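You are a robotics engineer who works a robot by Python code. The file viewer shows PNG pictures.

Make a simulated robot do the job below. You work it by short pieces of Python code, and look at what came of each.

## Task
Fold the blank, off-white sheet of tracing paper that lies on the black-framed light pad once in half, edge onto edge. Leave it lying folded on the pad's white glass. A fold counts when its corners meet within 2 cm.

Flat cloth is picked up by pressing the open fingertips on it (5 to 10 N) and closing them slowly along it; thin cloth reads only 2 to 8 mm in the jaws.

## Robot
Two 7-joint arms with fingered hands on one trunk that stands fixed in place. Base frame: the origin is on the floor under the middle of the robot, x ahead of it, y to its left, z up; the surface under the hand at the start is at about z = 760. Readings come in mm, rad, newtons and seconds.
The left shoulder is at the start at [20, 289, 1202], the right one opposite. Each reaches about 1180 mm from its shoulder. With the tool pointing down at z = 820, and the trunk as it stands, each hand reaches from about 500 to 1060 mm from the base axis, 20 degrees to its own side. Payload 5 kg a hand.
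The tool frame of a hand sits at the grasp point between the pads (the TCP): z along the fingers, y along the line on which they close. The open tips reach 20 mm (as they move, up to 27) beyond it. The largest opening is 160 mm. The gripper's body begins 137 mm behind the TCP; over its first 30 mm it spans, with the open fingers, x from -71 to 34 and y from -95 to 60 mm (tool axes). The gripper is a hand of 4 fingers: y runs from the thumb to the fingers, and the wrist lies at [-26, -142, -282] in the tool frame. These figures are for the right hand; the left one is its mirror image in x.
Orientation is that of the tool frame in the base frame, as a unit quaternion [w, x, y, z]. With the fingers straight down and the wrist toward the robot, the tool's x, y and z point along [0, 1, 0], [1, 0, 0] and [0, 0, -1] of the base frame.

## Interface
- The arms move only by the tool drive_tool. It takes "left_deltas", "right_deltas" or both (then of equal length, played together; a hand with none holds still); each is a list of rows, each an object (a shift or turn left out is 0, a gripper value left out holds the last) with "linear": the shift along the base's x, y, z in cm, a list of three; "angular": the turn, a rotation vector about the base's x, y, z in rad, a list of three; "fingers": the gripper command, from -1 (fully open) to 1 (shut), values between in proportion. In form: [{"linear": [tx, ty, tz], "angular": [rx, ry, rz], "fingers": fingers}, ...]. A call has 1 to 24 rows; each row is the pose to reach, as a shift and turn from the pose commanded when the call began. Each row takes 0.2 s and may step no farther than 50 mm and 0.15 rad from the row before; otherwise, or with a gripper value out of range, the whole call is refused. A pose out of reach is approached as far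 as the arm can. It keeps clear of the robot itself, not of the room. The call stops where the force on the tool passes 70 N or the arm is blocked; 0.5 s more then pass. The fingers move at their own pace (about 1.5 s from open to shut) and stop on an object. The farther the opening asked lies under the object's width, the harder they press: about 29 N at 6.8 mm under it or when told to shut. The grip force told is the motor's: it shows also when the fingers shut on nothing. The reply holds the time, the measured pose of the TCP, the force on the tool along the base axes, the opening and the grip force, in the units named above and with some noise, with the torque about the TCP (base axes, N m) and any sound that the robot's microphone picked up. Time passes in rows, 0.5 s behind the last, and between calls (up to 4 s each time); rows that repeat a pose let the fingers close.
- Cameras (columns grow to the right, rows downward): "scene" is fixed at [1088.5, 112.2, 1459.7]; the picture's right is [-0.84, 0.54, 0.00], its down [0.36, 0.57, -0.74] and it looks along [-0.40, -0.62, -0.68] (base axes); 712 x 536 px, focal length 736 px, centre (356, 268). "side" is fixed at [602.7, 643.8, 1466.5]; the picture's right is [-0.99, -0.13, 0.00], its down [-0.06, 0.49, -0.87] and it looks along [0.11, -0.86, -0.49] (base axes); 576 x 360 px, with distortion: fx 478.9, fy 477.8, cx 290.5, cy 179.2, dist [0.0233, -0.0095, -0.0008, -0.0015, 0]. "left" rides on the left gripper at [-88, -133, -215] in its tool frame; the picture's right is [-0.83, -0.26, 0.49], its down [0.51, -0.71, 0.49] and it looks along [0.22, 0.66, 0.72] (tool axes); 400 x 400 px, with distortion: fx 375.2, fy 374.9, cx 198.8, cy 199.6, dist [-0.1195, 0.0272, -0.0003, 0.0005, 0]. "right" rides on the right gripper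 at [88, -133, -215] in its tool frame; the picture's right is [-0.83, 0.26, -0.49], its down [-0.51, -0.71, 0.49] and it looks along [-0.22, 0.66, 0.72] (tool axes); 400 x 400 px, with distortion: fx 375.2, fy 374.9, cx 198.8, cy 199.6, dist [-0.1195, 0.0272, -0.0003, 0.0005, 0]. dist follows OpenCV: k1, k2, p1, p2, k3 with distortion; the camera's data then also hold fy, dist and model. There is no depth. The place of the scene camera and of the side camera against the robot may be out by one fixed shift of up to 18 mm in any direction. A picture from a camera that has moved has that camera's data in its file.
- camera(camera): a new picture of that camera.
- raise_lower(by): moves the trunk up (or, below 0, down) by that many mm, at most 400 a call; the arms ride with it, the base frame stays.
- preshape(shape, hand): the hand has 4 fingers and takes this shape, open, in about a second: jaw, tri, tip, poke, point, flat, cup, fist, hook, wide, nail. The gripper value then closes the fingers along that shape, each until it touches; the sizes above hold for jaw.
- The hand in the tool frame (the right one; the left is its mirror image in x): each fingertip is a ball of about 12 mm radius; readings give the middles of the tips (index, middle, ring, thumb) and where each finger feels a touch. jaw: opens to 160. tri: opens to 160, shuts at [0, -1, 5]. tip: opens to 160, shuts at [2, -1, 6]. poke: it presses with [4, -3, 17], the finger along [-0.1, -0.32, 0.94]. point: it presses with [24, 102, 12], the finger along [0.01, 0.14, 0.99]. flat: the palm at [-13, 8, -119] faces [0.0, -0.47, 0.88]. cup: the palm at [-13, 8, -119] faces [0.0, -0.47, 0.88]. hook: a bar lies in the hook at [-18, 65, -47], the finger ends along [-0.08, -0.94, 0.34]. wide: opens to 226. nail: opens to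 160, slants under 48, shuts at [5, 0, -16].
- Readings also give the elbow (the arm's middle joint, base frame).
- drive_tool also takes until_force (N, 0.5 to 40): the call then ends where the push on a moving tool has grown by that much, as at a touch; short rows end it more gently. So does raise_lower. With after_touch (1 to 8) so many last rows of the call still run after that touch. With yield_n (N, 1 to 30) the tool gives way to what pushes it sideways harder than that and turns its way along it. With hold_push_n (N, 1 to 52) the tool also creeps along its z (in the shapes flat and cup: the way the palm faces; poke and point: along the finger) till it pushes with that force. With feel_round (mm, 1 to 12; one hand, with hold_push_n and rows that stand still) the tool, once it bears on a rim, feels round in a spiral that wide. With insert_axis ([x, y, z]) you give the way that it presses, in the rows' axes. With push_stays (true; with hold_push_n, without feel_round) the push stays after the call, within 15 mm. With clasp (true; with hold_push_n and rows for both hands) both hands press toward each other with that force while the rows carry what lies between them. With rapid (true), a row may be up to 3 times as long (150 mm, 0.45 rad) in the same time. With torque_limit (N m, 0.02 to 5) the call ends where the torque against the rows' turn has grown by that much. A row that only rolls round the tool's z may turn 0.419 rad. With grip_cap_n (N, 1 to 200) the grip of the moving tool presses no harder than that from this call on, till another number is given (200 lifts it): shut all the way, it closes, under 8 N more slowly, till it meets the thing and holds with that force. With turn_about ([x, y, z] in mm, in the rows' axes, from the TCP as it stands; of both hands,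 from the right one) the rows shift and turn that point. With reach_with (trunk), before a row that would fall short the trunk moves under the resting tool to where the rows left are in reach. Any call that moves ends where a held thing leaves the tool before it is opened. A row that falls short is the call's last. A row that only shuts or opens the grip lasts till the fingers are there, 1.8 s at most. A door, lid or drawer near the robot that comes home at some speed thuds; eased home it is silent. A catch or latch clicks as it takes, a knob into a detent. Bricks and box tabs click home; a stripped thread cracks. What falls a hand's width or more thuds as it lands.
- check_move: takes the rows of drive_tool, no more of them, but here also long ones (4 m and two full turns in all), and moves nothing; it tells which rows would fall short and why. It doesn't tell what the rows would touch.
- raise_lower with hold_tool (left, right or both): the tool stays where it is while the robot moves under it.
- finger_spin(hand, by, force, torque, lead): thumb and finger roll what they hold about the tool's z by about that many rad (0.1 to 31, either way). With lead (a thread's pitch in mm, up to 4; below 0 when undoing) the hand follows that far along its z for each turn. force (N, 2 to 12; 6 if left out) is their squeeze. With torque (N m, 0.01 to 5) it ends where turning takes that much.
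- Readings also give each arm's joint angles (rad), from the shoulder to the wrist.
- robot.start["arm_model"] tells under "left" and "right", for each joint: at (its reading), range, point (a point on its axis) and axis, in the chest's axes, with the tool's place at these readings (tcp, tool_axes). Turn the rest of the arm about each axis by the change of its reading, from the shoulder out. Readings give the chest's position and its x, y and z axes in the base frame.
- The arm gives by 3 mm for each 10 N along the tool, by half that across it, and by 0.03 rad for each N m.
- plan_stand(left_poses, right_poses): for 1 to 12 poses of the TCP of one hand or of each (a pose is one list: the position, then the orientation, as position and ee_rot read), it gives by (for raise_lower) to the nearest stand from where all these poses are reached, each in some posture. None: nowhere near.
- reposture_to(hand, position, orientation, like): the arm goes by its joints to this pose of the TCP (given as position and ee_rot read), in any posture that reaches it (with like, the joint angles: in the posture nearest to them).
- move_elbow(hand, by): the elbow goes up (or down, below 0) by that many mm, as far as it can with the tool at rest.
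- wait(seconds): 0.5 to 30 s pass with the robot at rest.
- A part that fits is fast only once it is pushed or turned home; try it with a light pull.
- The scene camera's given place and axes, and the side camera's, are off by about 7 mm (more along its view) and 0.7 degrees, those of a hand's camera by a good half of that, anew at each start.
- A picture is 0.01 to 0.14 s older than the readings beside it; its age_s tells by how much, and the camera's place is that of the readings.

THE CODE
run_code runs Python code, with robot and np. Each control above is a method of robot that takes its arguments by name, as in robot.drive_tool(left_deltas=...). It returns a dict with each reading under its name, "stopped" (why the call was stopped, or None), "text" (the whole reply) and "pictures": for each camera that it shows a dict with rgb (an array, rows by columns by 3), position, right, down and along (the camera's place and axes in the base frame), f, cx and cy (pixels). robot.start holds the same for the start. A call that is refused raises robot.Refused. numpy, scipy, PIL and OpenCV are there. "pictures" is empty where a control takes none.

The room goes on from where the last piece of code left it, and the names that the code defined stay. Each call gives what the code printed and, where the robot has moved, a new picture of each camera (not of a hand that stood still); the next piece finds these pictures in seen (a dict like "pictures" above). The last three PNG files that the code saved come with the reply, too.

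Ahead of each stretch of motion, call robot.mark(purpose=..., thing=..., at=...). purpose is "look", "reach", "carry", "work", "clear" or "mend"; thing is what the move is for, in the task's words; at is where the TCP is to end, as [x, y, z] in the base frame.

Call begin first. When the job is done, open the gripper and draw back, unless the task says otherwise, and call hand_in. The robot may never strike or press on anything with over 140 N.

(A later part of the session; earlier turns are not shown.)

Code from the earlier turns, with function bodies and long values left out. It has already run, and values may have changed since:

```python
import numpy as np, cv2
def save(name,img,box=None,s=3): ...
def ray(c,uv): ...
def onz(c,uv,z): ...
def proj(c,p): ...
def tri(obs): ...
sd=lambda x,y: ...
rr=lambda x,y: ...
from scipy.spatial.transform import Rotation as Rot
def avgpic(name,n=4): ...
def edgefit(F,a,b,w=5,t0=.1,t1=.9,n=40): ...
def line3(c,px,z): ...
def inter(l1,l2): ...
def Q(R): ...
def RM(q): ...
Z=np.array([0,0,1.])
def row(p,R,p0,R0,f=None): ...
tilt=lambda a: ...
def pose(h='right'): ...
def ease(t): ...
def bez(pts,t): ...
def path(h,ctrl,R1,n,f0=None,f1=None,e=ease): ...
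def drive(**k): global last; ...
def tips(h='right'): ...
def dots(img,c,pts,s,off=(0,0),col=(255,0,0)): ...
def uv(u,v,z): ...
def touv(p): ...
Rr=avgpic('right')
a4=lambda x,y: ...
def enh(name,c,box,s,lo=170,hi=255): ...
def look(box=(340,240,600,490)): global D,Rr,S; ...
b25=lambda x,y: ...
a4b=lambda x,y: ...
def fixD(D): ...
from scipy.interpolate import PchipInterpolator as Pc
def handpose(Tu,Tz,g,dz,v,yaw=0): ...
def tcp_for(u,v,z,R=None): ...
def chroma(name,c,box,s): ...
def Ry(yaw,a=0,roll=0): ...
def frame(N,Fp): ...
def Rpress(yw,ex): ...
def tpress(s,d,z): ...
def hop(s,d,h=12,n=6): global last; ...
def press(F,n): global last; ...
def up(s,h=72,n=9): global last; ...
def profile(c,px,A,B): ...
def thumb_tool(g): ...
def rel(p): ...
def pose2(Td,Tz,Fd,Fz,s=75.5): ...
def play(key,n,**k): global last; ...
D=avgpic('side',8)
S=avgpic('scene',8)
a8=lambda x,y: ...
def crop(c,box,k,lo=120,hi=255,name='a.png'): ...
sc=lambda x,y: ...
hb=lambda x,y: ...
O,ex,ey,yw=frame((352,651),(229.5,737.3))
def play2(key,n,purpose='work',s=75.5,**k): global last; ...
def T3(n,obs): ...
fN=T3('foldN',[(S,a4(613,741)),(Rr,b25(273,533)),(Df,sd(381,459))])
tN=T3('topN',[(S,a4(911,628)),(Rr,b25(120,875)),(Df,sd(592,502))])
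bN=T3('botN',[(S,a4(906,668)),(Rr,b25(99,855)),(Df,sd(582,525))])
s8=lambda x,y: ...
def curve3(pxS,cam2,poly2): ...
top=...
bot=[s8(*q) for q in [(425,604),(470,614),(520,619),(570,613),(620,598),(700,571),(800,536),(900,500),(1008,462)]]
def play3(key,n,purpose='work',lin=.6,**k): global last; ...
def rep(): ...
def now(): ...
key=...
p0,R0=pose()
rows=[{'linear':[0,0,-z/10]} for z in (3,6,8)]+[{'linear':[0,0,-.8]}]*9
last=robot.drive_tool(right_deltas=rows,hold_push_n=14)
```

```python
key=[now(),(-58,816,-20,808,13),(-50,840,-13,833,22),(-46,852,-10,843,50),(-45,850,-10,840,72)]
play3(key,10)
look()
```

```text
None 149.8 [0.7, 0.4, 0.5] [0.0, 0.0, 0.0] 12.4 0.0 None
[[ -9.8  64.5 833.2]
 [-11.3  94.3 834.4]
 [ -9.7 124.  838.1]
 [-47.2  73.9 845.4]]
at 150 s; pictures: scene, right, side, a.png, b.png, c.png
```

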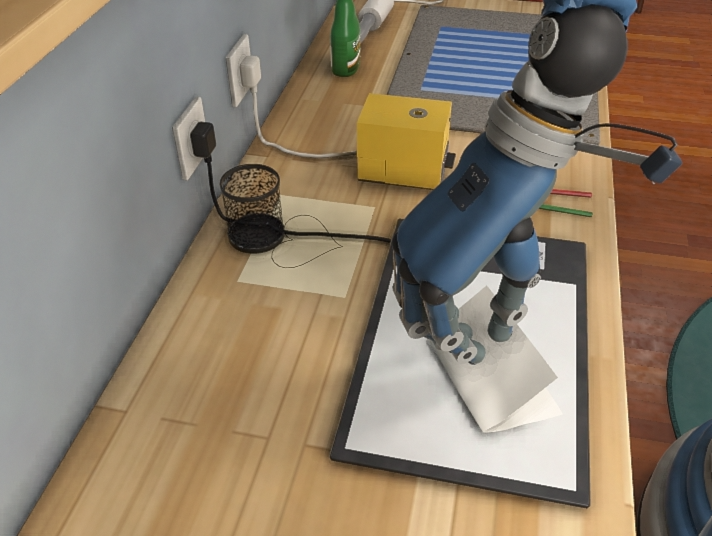

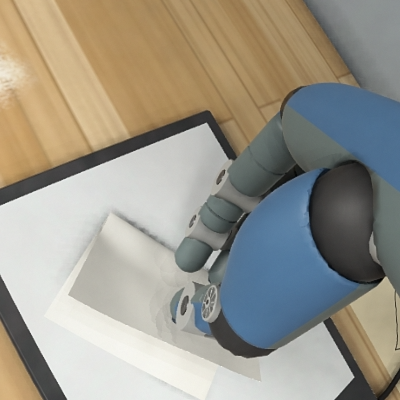

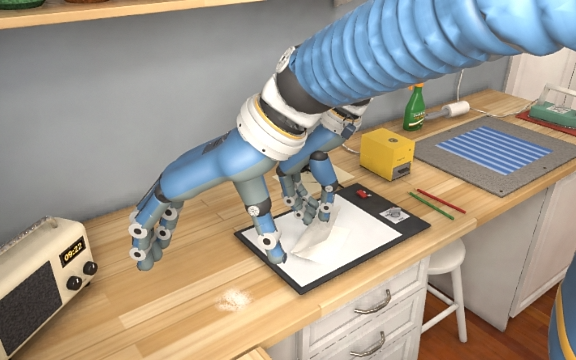

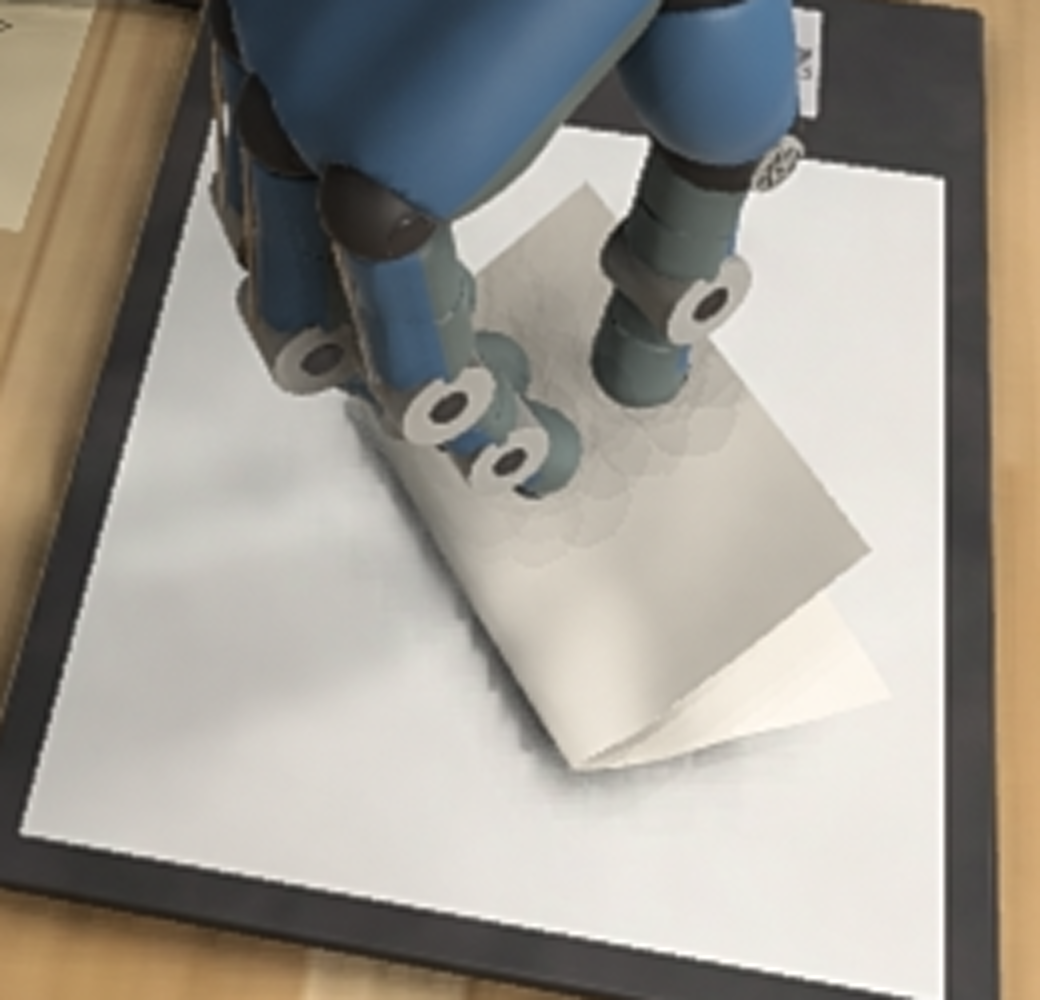

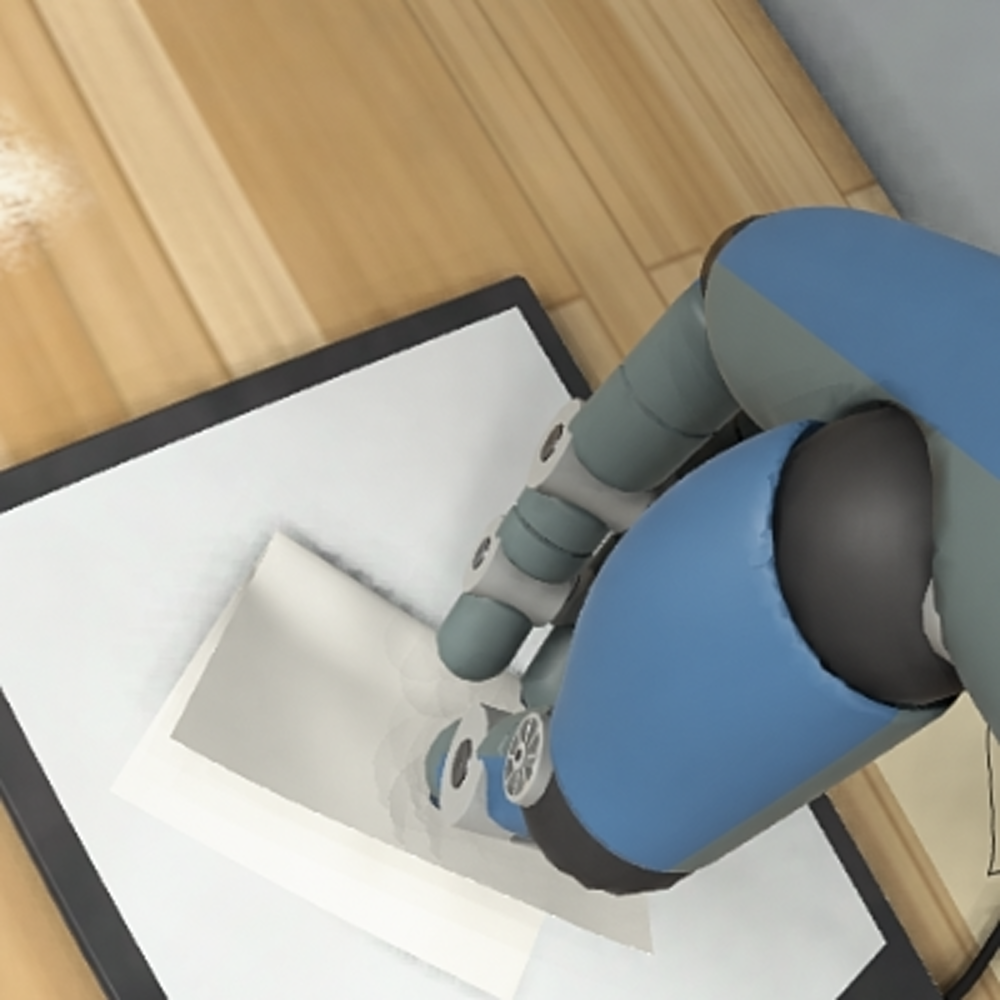

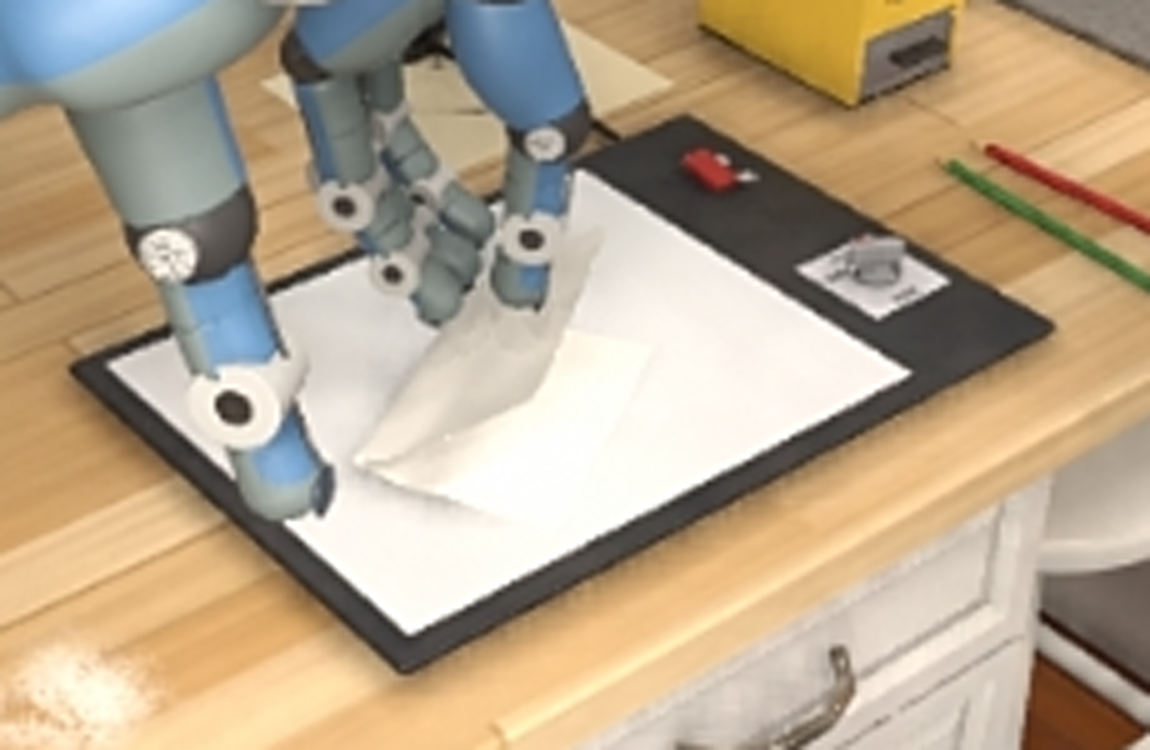

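```python
Df=fixD(D)
fN=T3('foldN',[(S,a4(574,769)),(Rr,b25(277,530)),(Df,sd(353,463))])
tN=T3('topN',[(S,a4(872,549)),(Rr,b25(171,738)),(Df,sd(530,398))])
bN=T3('botN',[(S,a4(892,696)),(Rr,b25(111,790))])
tF=T3('topF',[(S,a4(586,182)),(Rr,b25(653,953)),(Df,sd(603,228))])
print('botF',rel(onz(Df,sd(657,345),773)))
crop(S,(460,360,580,445),10,150,250,'a.png');
crop(D,(282,200,360,275),13,160,255,'b.png');
crop(Rr,(35,200,200,345),7,160,255,'c.png');
```

```text
foldN [  6.9  -0.9 782.2] [0.6 0.7 0.6]
topN [-75.   -3.1 839.2] [1.5 1.3 1.2]
botN [-89.8 -10.1 777.6] [1.8 1.8]
topF [-75.7 146.9 838.2] [4.2 1.7 3. ]
botF [[-106.6  144.1  773. ]]
at 150 s; pictures: a.png, b.png, c.png
```

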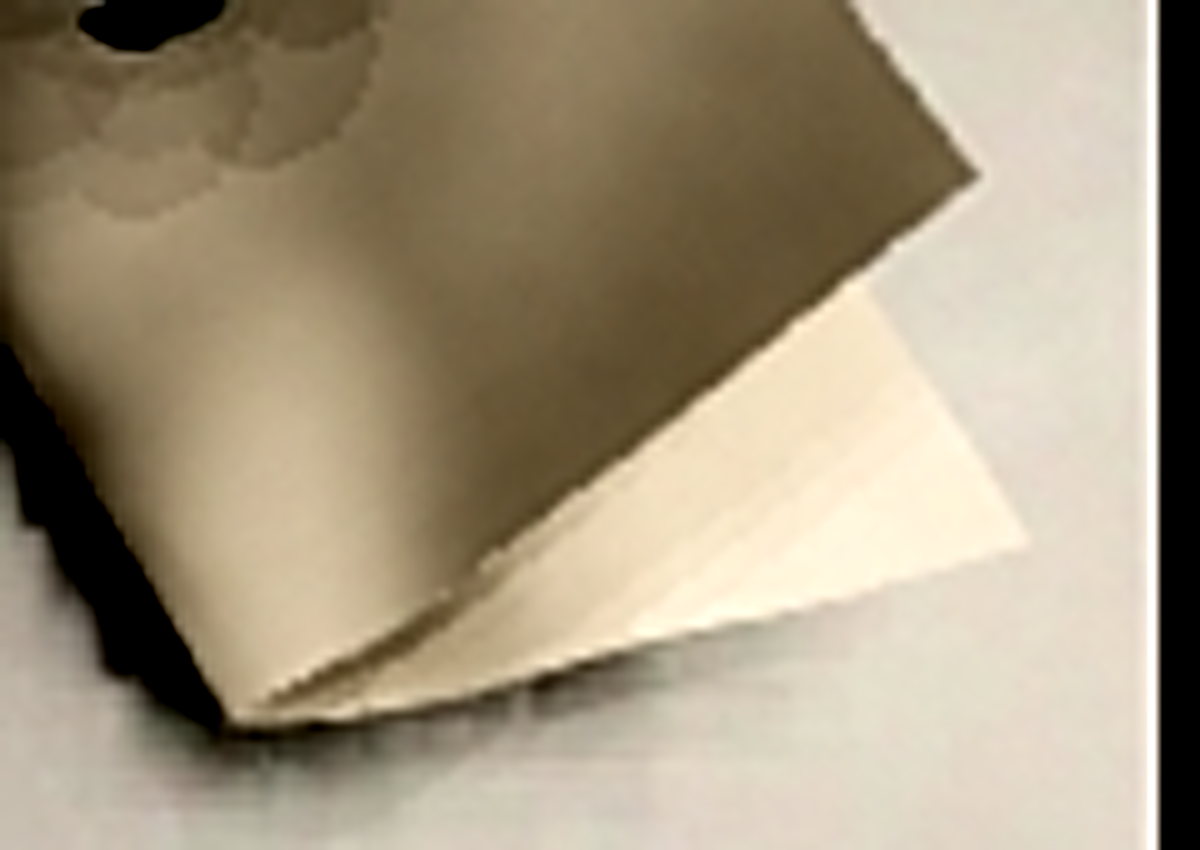

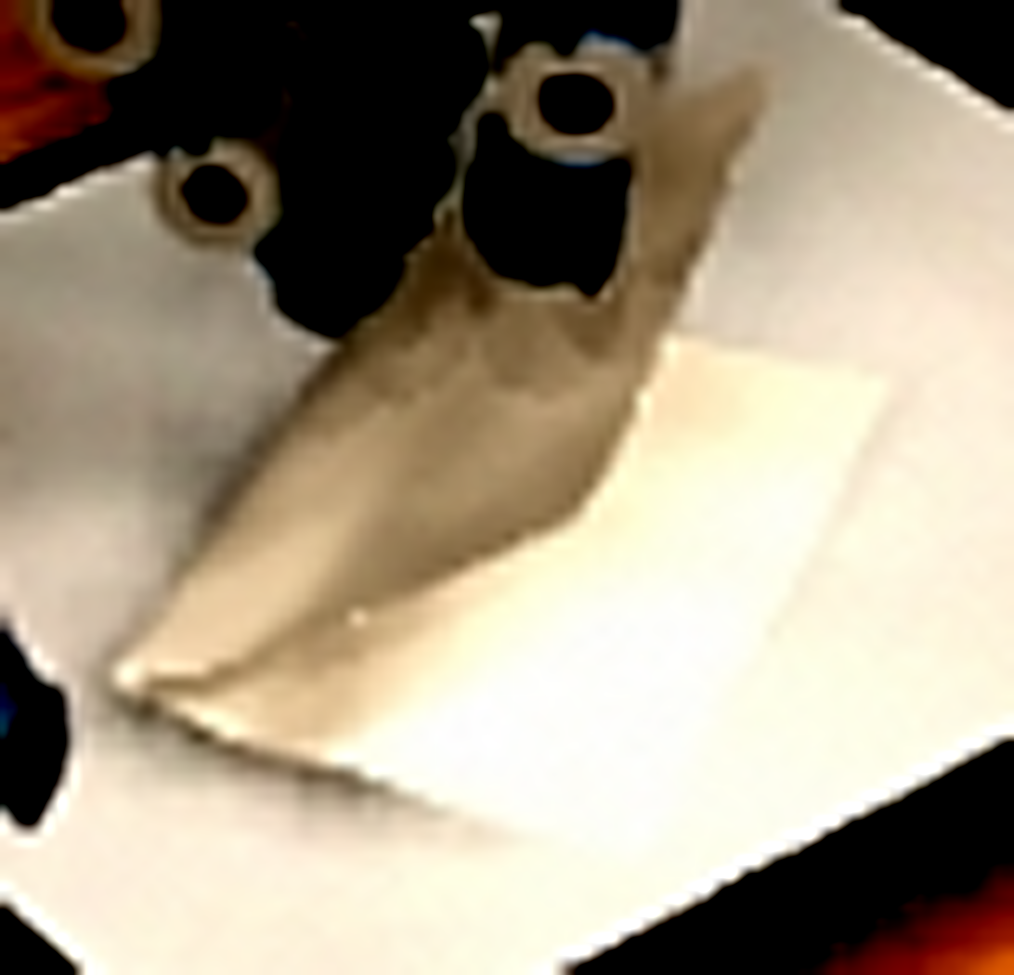

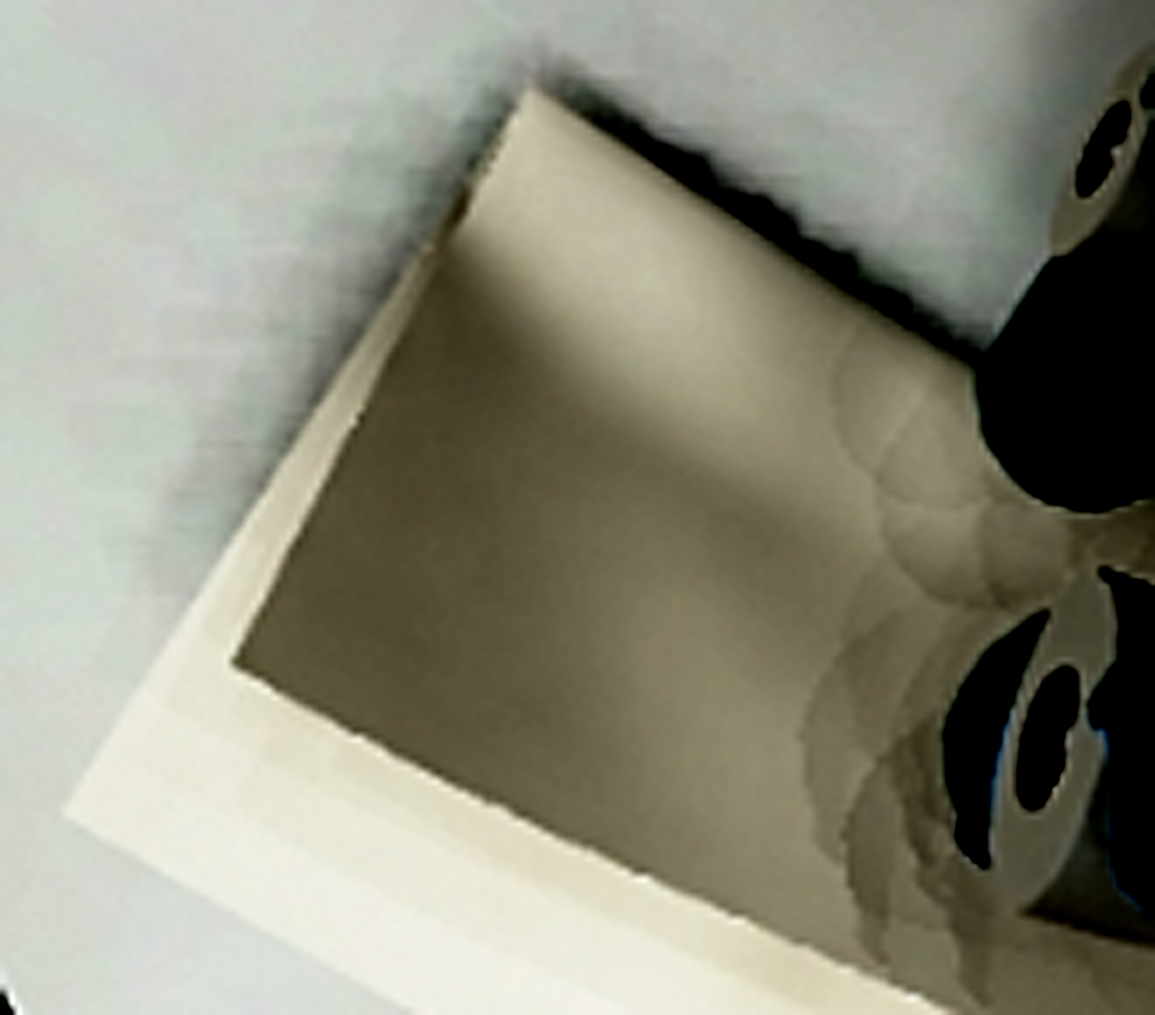

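```python
s10=lambda x,y:(460+(x+.5)/10-.5,360+(y+.5)/10-.5)
h7=lambda x,y:(35+(x+.5)/7-.5,200+(y+.5)/7-.5)
top=[s10(*q) for q in [(226,720),(280,690),(340,658),(400,622),(450,592),(520,535),(600,478),(700,400),(800,325),(900,240),(980,174)]]
bot=[s10(*q) for q in [(226,720),(280,724),(340,720),(400,710),(470,694),(550,668),(650,641),(800,601),(1030,541)]]
def c3(pxS,cam2,poly2,zr=(768,850)):
    out=[];poly2=np.array(poly2,float)
    dense=np.vstack([np.linspace(poly2[i],poly2[i+1],80) for i in range(len(poly2)-1)])
    for q in pxS:
        zs=np.arange(*zr,.25);P=np.array([onz(S,q,z) for z in zs]);pp=proj(cam2,P)
        d=np.linalg.norm(pp[:,None]-dense[None],axis=2).min(1);out.append(rel(P[d.argmin()])[0])
    return np.array(out)
print(c3(top,Rr,[h7(*q) for q in [(532,86),(480,185),(440,255),(358,420),(232,663)]]).T)
print(c3(bot,Rr,[h7(*q) for q in [(532,86),(470,185),(425,248),(300,425),(180,620),(64,812)]],(768,795)).T)
print(profile(S,top,fN,tN).T);print(profile(S,bot,fN,bN).T)
```

```text
[[  7.3   0.9  -6.3 -13.2 -18.9 -26.6 -35.8 -46.9 -57.8 -68.3 -75.1]
 [ -0.3  -0.4  -0.6  -0.9  -1.1  -1.3  -1.4  -1.6  -1.9  -2.4  -4.2]
 [782.8 785.  787.2 790.5 793.2 799.8 805.2 813.8 821.8 831.8 841.8]]
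[[  7.3   0.2  -7.3 -14.5 -22.9 -32.3 -44.5 -63.5 -90.7]
 [ -0.3  -0.8  -1.5  -2.5  -3.5  -4.7  -5.9  -7.3 -11.6]
 [782.8 778.8 776.3 775.5 775.2 776.5 776.5 775.5 777.8]]
[[ -0.9   5.5  12.6  19.6  25.5  33.1  42.1  53.1  64.1  74.6  83.1]
 [783.8 786.1 788.4 791.4 794.  800.5 806.4 814.9 822.9 832.7 840. ]]
[[ -0.8   6.1  13.7  21.1  29.8  39.4  51.8  70.4  99.5]
 [783.7 780.  777.5 776.2 775.6 776.4 776.3 776.1 775.4]]
at 150 s; pictures: none, as the robot has not moved
```

```python
for q,z in [((532,86),782.5),((700,192),779),((850,288),776),((975,362),774)]:
    print(rel(onz(Rr,h7(*q),z)),rel(onz(Rr,h7(*q),775)))
for q in [(574,769),(520,680),(470,595),(420,515),(380,450),(347,402)]:
    print('S',rel(onz(S,a4(*q),775)),rel(onz(S,a4(*q),780)))
for q in [(111,790),(300,893),(510,1000),(545,915)]:
    print('bot',rel(onz(Rr,b25(*q),774)))
crop(S,(415,320,500,445),8,100,235,'a.png');
```

```text
[[  7.3  -0.4 782.5]] [[  9.9  -0.1 775. ]]
[[  6.5  23.8 779. ]] [[  7.8  24.2 775. ]]
[[  5.4  46.3 776. ]] [[  5.7  46.5 775. ]]
[[  4.9  65.4 774. ]] [[  4.6  65.2 775. ]]
S [[  2.9   3.3 775. ]] [[  5.2   0.5 780. ]]
S [[  1.9  35.6 775. ]] [[  4.2  32.5 780. ]]
S [[  0.4  67.9 775. ]] [[  2.7  64.6 780. ]]
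S [[ -0.3 100.3 775. ]] [[  2.   96.8 780. ]]
S [[ -1.1 127.8 775. ]] [[  1.3 124.1 780. ]]
S [[ -0.6 149.3 775. ]] [[  1.7 145.4 780. ]]
bot [[-88.5  -8.7 774. ]]
bot [[-93.8  57.9 774. ]]
bot [[-100.1  138.4  774. ]]
bot [[-70.1 140.9 774. ]]
at 150 s; pictures: a.png
```

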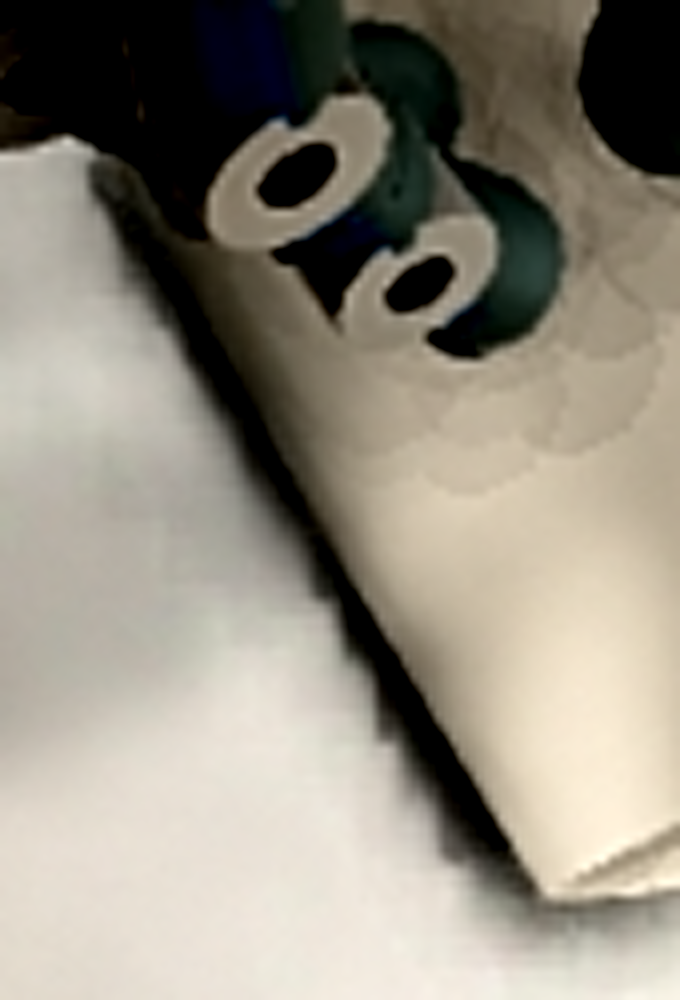

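```python
Nn=touv(O+8*ex-1*ey)[:2];Fn=touv(O-1*ex+150*ey)[:2]
O,ex,ey,yw=frame(Nn,Fn);print(Nn,Fn,yw)
key=[now(),(-53,828,-15,820,73),(-58,812,-20,806,73),(-61,799,-23,793,73)]
play3(key,8)
p0,R0=pose()
robot.mark(purpose='work',thing='fold of the tracing paper',at=(p0-8*Z).tolist())
rows=[{'linear':[0,0,-z/10]} for z in (3,5)]+[{'linear':[0,0,-.5]}]*8
last=robot.drive_tool(right_deltas=rows,hold_push_n=12);rep()
last=robot.wait(seconds=20);rep()
look()
```

```text
[357.4 657. ] [228.8 736.6] -148.2466401154075
None 152.5 [-0.3, 0.6, 0.5] [0.02, -0.04, -0.02] 14.1 0.1 None
[[-22.6  63.5 792. ]
 [-22.8  93.4 792.5]
 [-22.6 123.1 797.9]
 [-61.2  73.4 798.7]]
None 155.2 [-2.2, -2.3, 13.0] [-0.07, -0.18, 0.01] 14.0 0.1 [[17.4, 19.1, 21.1], None, None, None]
[[-22.4  62.4 786.9]
 [-23.4  91.3 785. ]
 [-22.4 121.  791.6]
 [-61.6  71.9 792.9]]
None 175.2 [-0.5, -0.7, 12.7] [0.02, -0.23, 0.0] 12.1 0.1 [[17.0, 18.9, 22.0], None, None, None]
[[-22.7  61.9 787.5]
 [-22.8  90.8 788.3]
 [-22.  121.1 792.6]
 [-60.9  71.3 793.7]]
at 175 s; pictures: scene, right, side, a.png, b.png, c.png
```

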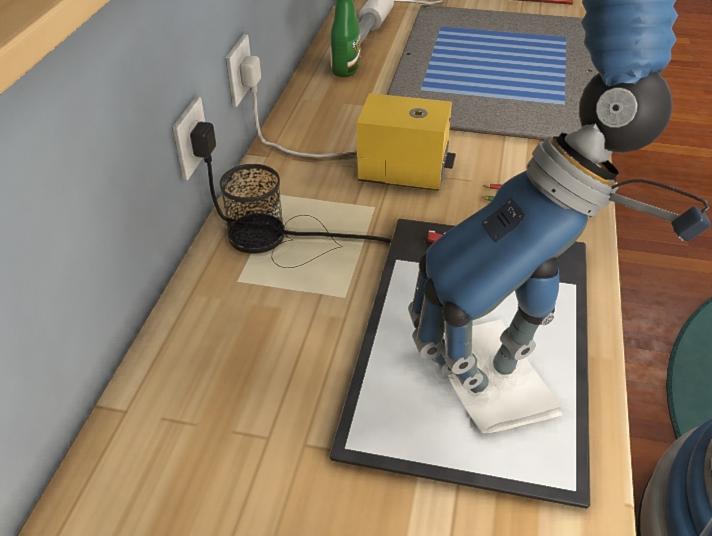

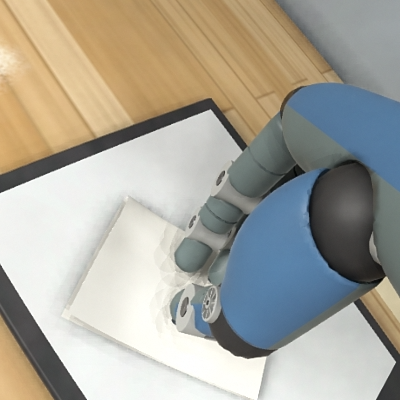

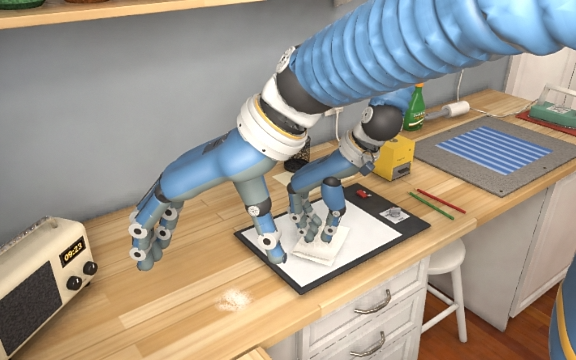

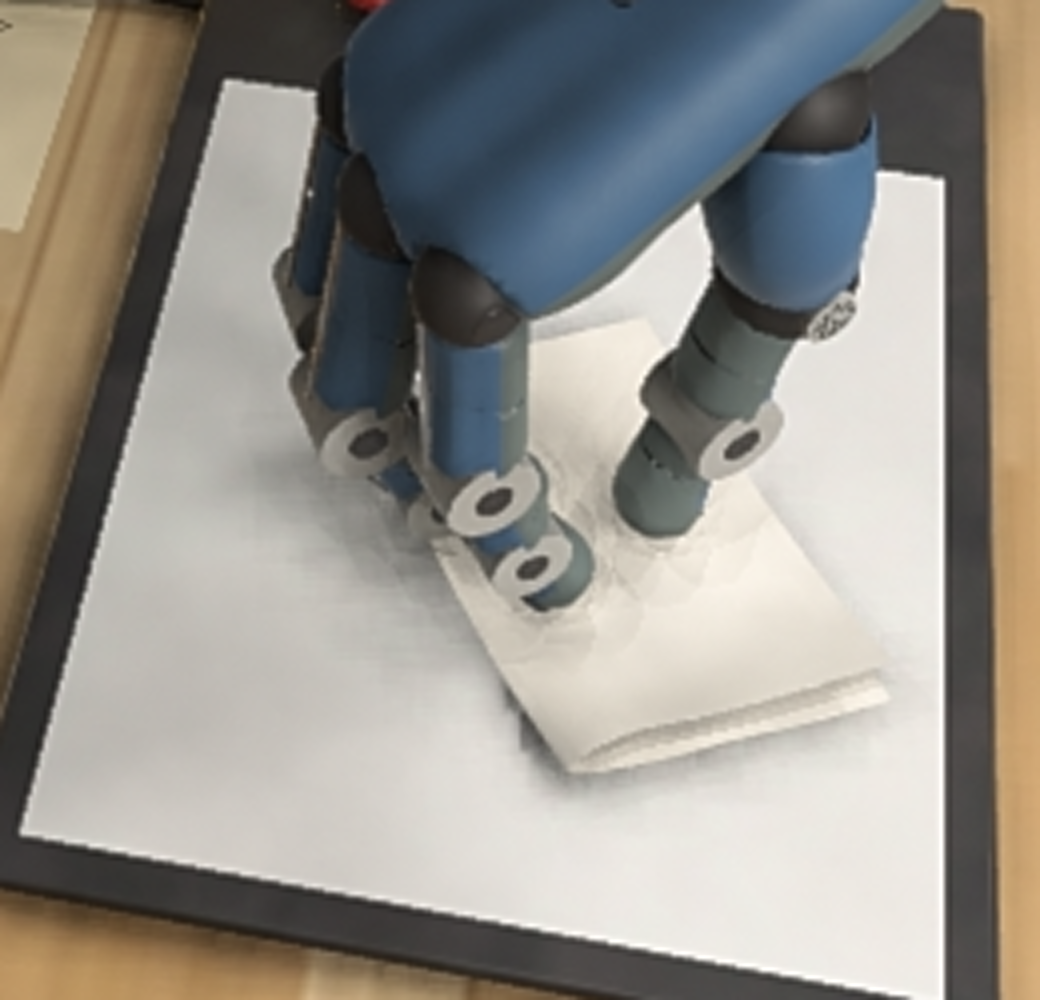

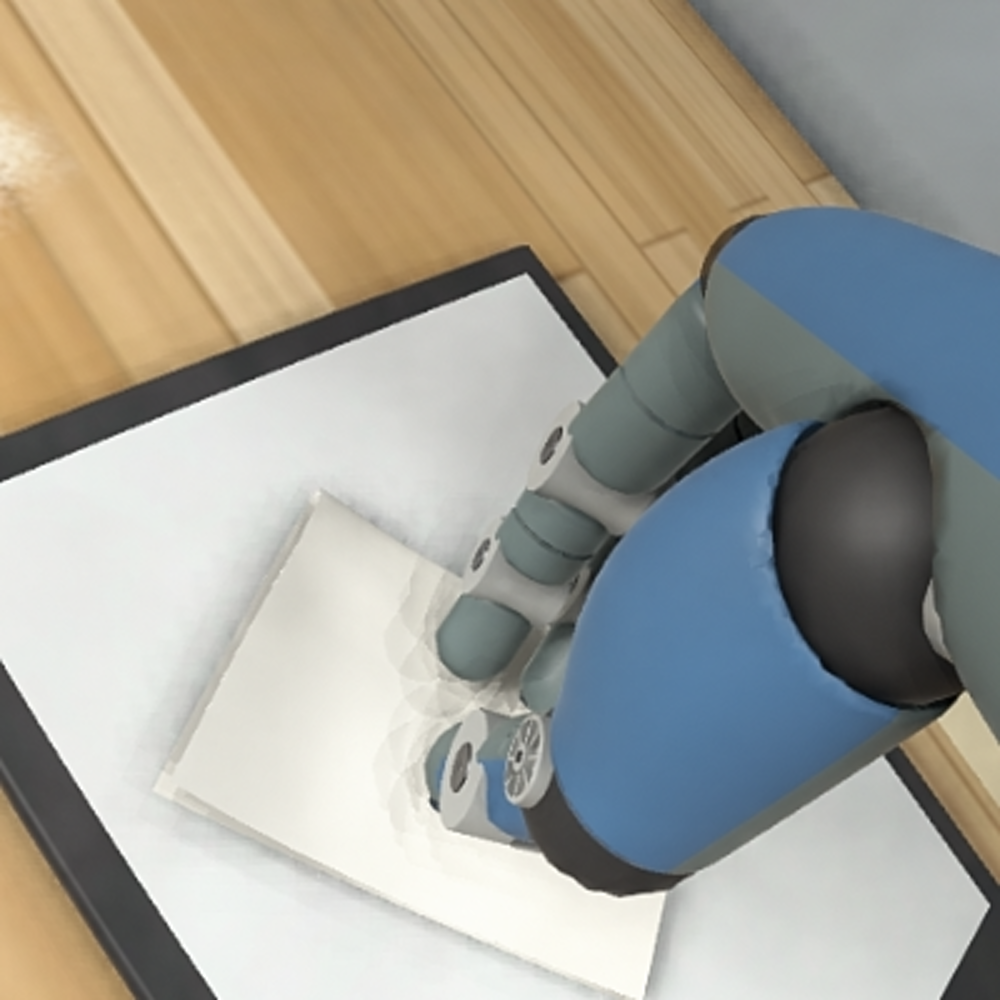

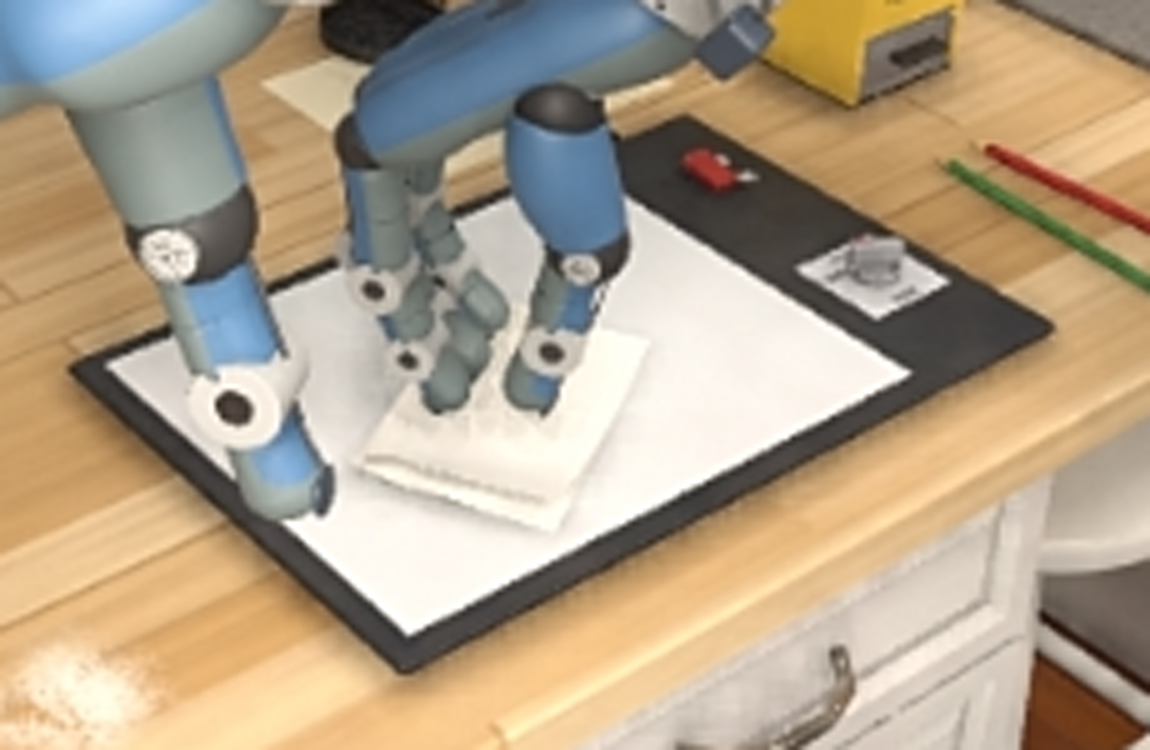

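```python
key=[now(),(-58,817,-20,809,72),(-50,841,-13,834,80),(-46,853,-10,844,102),(-45,851,-10,841,120)]
play3(key,10)
look()
```

```text
None 178.6 [0.0, -0.6, 0.2] [0.01, -0.01, -0.03] 12.5 0.1 None
[[-11.9 114.9 835.4]
 [-12.6 144.3 834.6]
 [-12.7 174.  839.4]
 [-47.5 123.1 845.7]]
at 179 s; pictures: scene, right, side, a.png, b.png, c.png
```

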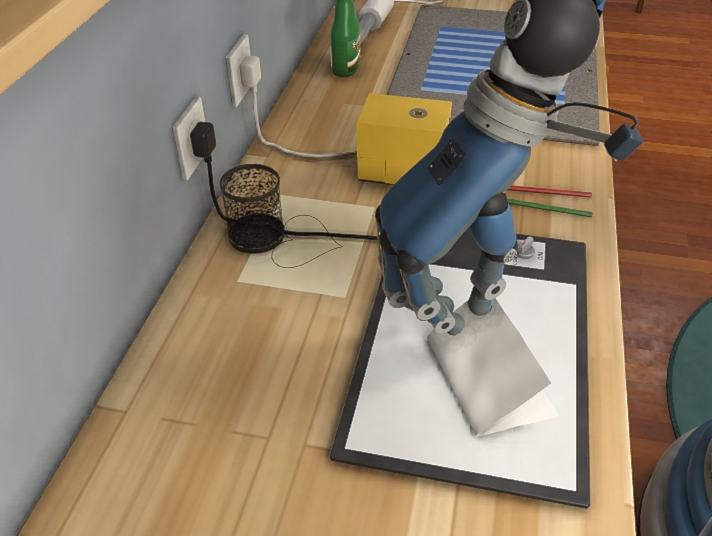

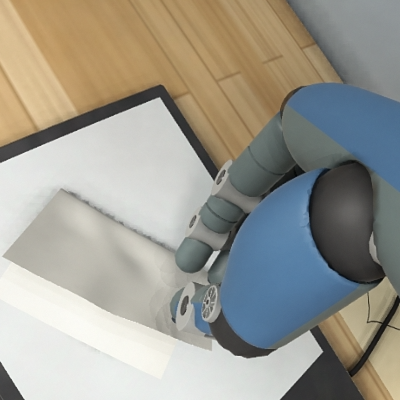

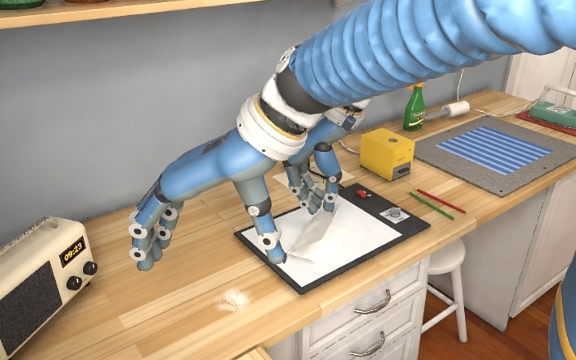

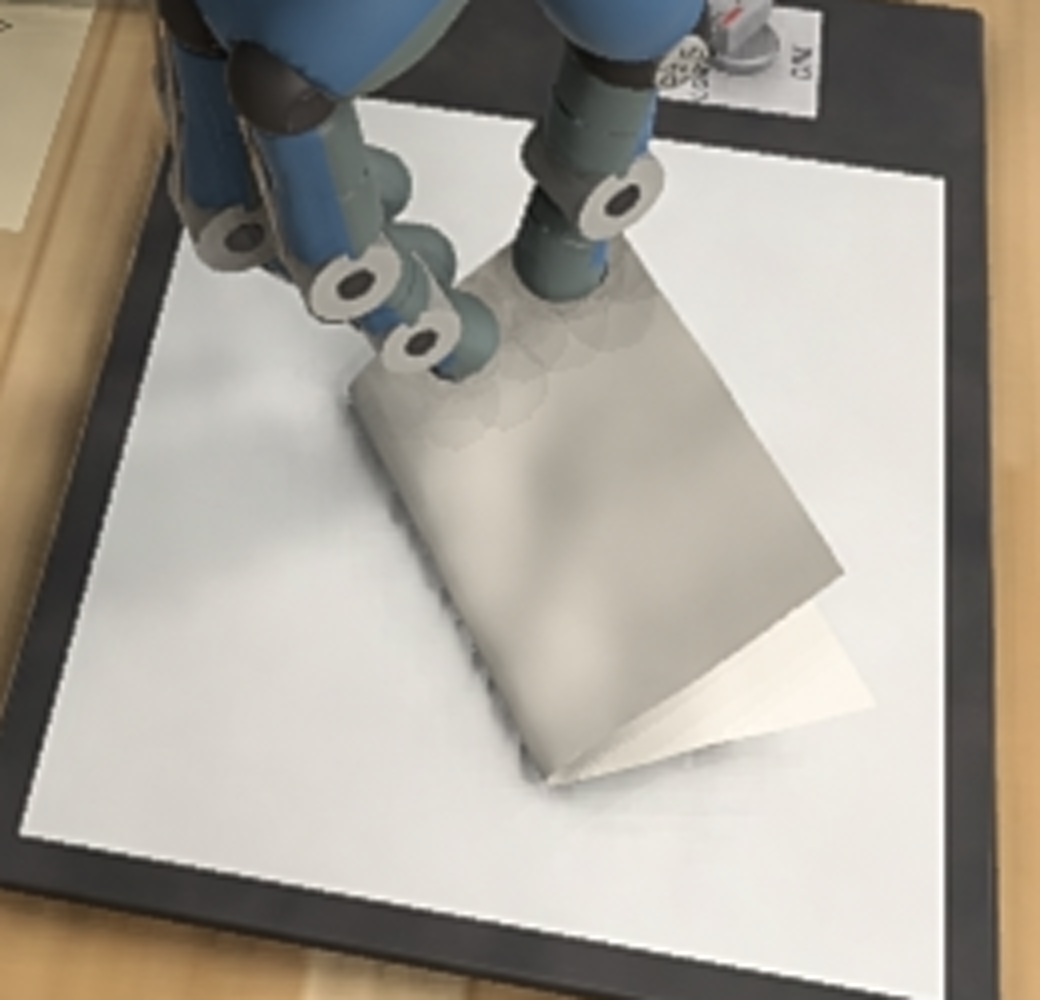

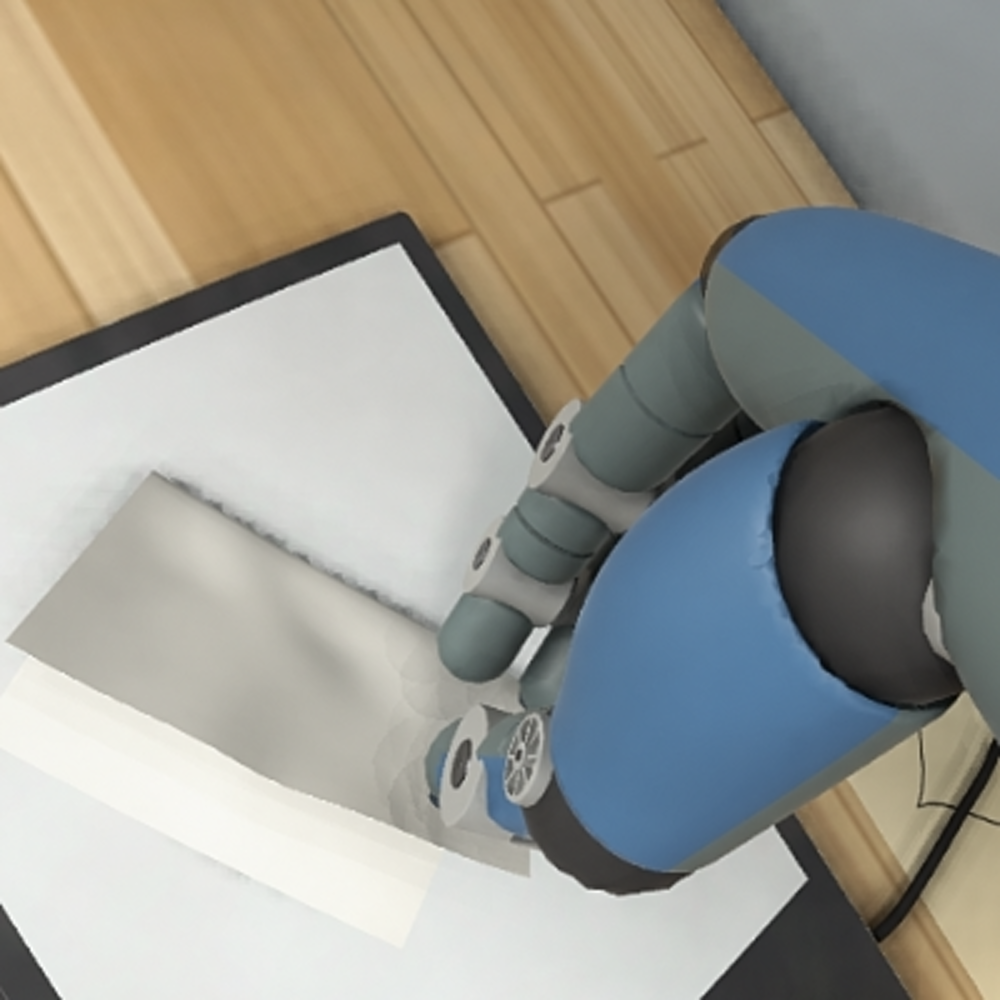

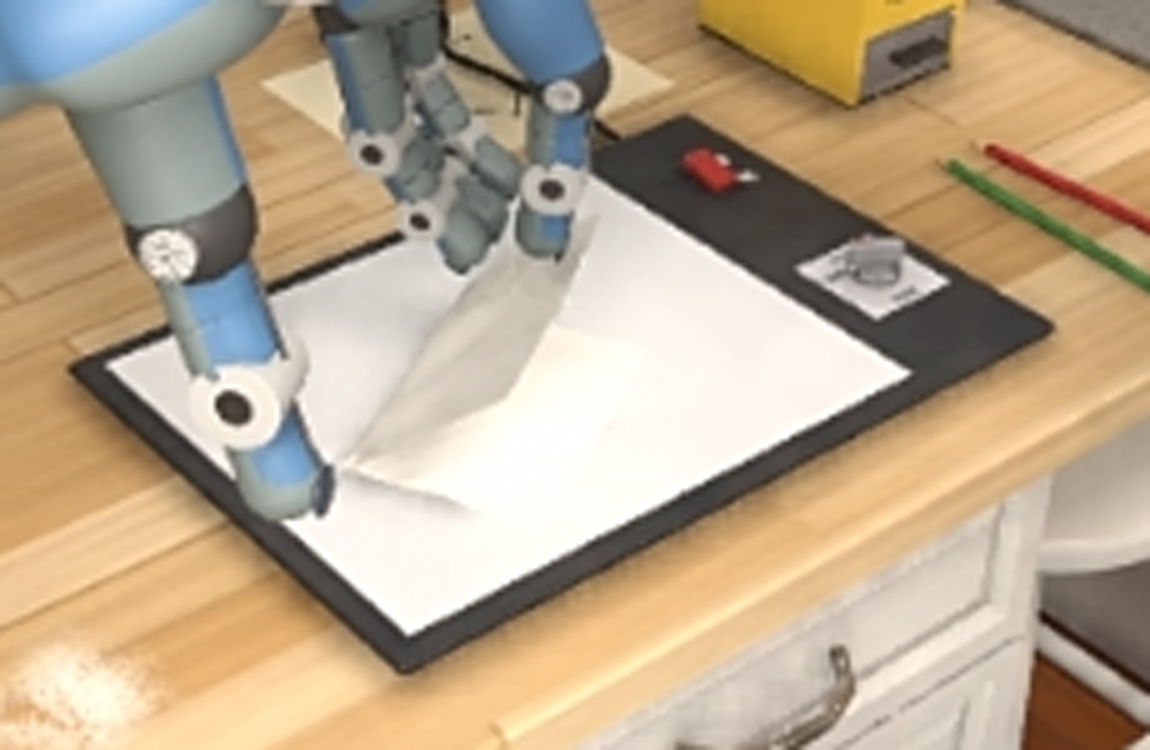

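```python
Df=fixD(D)
fN=T3('foldN',[(S,a4(548,787)),(Rr,b25(153,470)),(Df,sd(341,466))])
tN=T3('topN',[(S,a4(845,573)),(Rr,b25(6,640)),(Df,sd(508,398))])
print('botN',rel(onz(S,a4(877,707),774)),'botF',rel(onz(Rr,b25(403,948),774)),rel(onz(Df,sd(652,345),773)))
for q in [(153,470),(230,517),(300,558),(370,595),(438,628)]:print('H',rel(onz(Rr,b25(*q),775)))
for q in [(548,787),(500,690),(455,600),(410,515),(352,402)]:print('S',rel(onz(S,a4(*q),775)))
for q in [(0,745),(150,820),(403,948)]:print('bot',rel(onz(Rr,b25(*q),774)))
print(touv(onz(S,a4(877,707),774)))
```

```text
foldN [  5.7   2.  776.3] [1.1 1.1 0.2]
topN [-72.8  -0.8 838.5] [1.2 2.1 1.2]
botN [[-95.4  -4.4 774. ]] botF [[-98.2 145.1 774. ]] [[-103.5  150.8  773. ]]
H [[  7.    2.6 775. ]]
H [[  5.   32.3 775. ]]
H [[  3.7  59.7 775. ]]
H [[  3.5  87.2 775. ]]
H [[  4.2 114.4 775. ]]
S [[  4.6   1.7 775. ]]
S [[  2.9  35.6 775. ]]
S [[  1.4  69.  775. ]]
S [[  0.6 102.6 775. ]]
S [[ -1.1 150.1 775. ]]
bot [[-91.2   4.9 774. ]]
bot [[-92.7  54.4 774. ]]
bot [[-98.2 145.1 774. ]]
[311.  573.5 774. ]
at 179 s; pictures: none, as the robot has not moved
```

```python
Nn=touv(O+5.5*ex+2*ey)[:2];Fn=touv(O+.5*ex+153*ey)[:2]
O,ex,ey,yw=frame(Nn,Fn);print(Nn,Fn,yw)
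key=[now(),(-48,847,1,842,96),(-48,840,12,837,73),(-54,818,13,817,71),(-59.5,802,13,802,71),(-62.5,791.5,13,794,71)]
play3(key,16)
look()
```

```text
[358.6 662.7] [227.6 737.9] -150.14315841861676
None 183.2 [0.5, -0.5, 0.8] [-0.02, 0.01, 0.0] 51.2 0.1 None
[[ 12.5  59.3 794.7]
 [ 12.2  89.6 794.5]
 [ 10.8 119.3 799.7]
 [-63.2  67.7 791.9]]
at 183 s; pictures: scene, right, side, a.png, b.png, c.png
```

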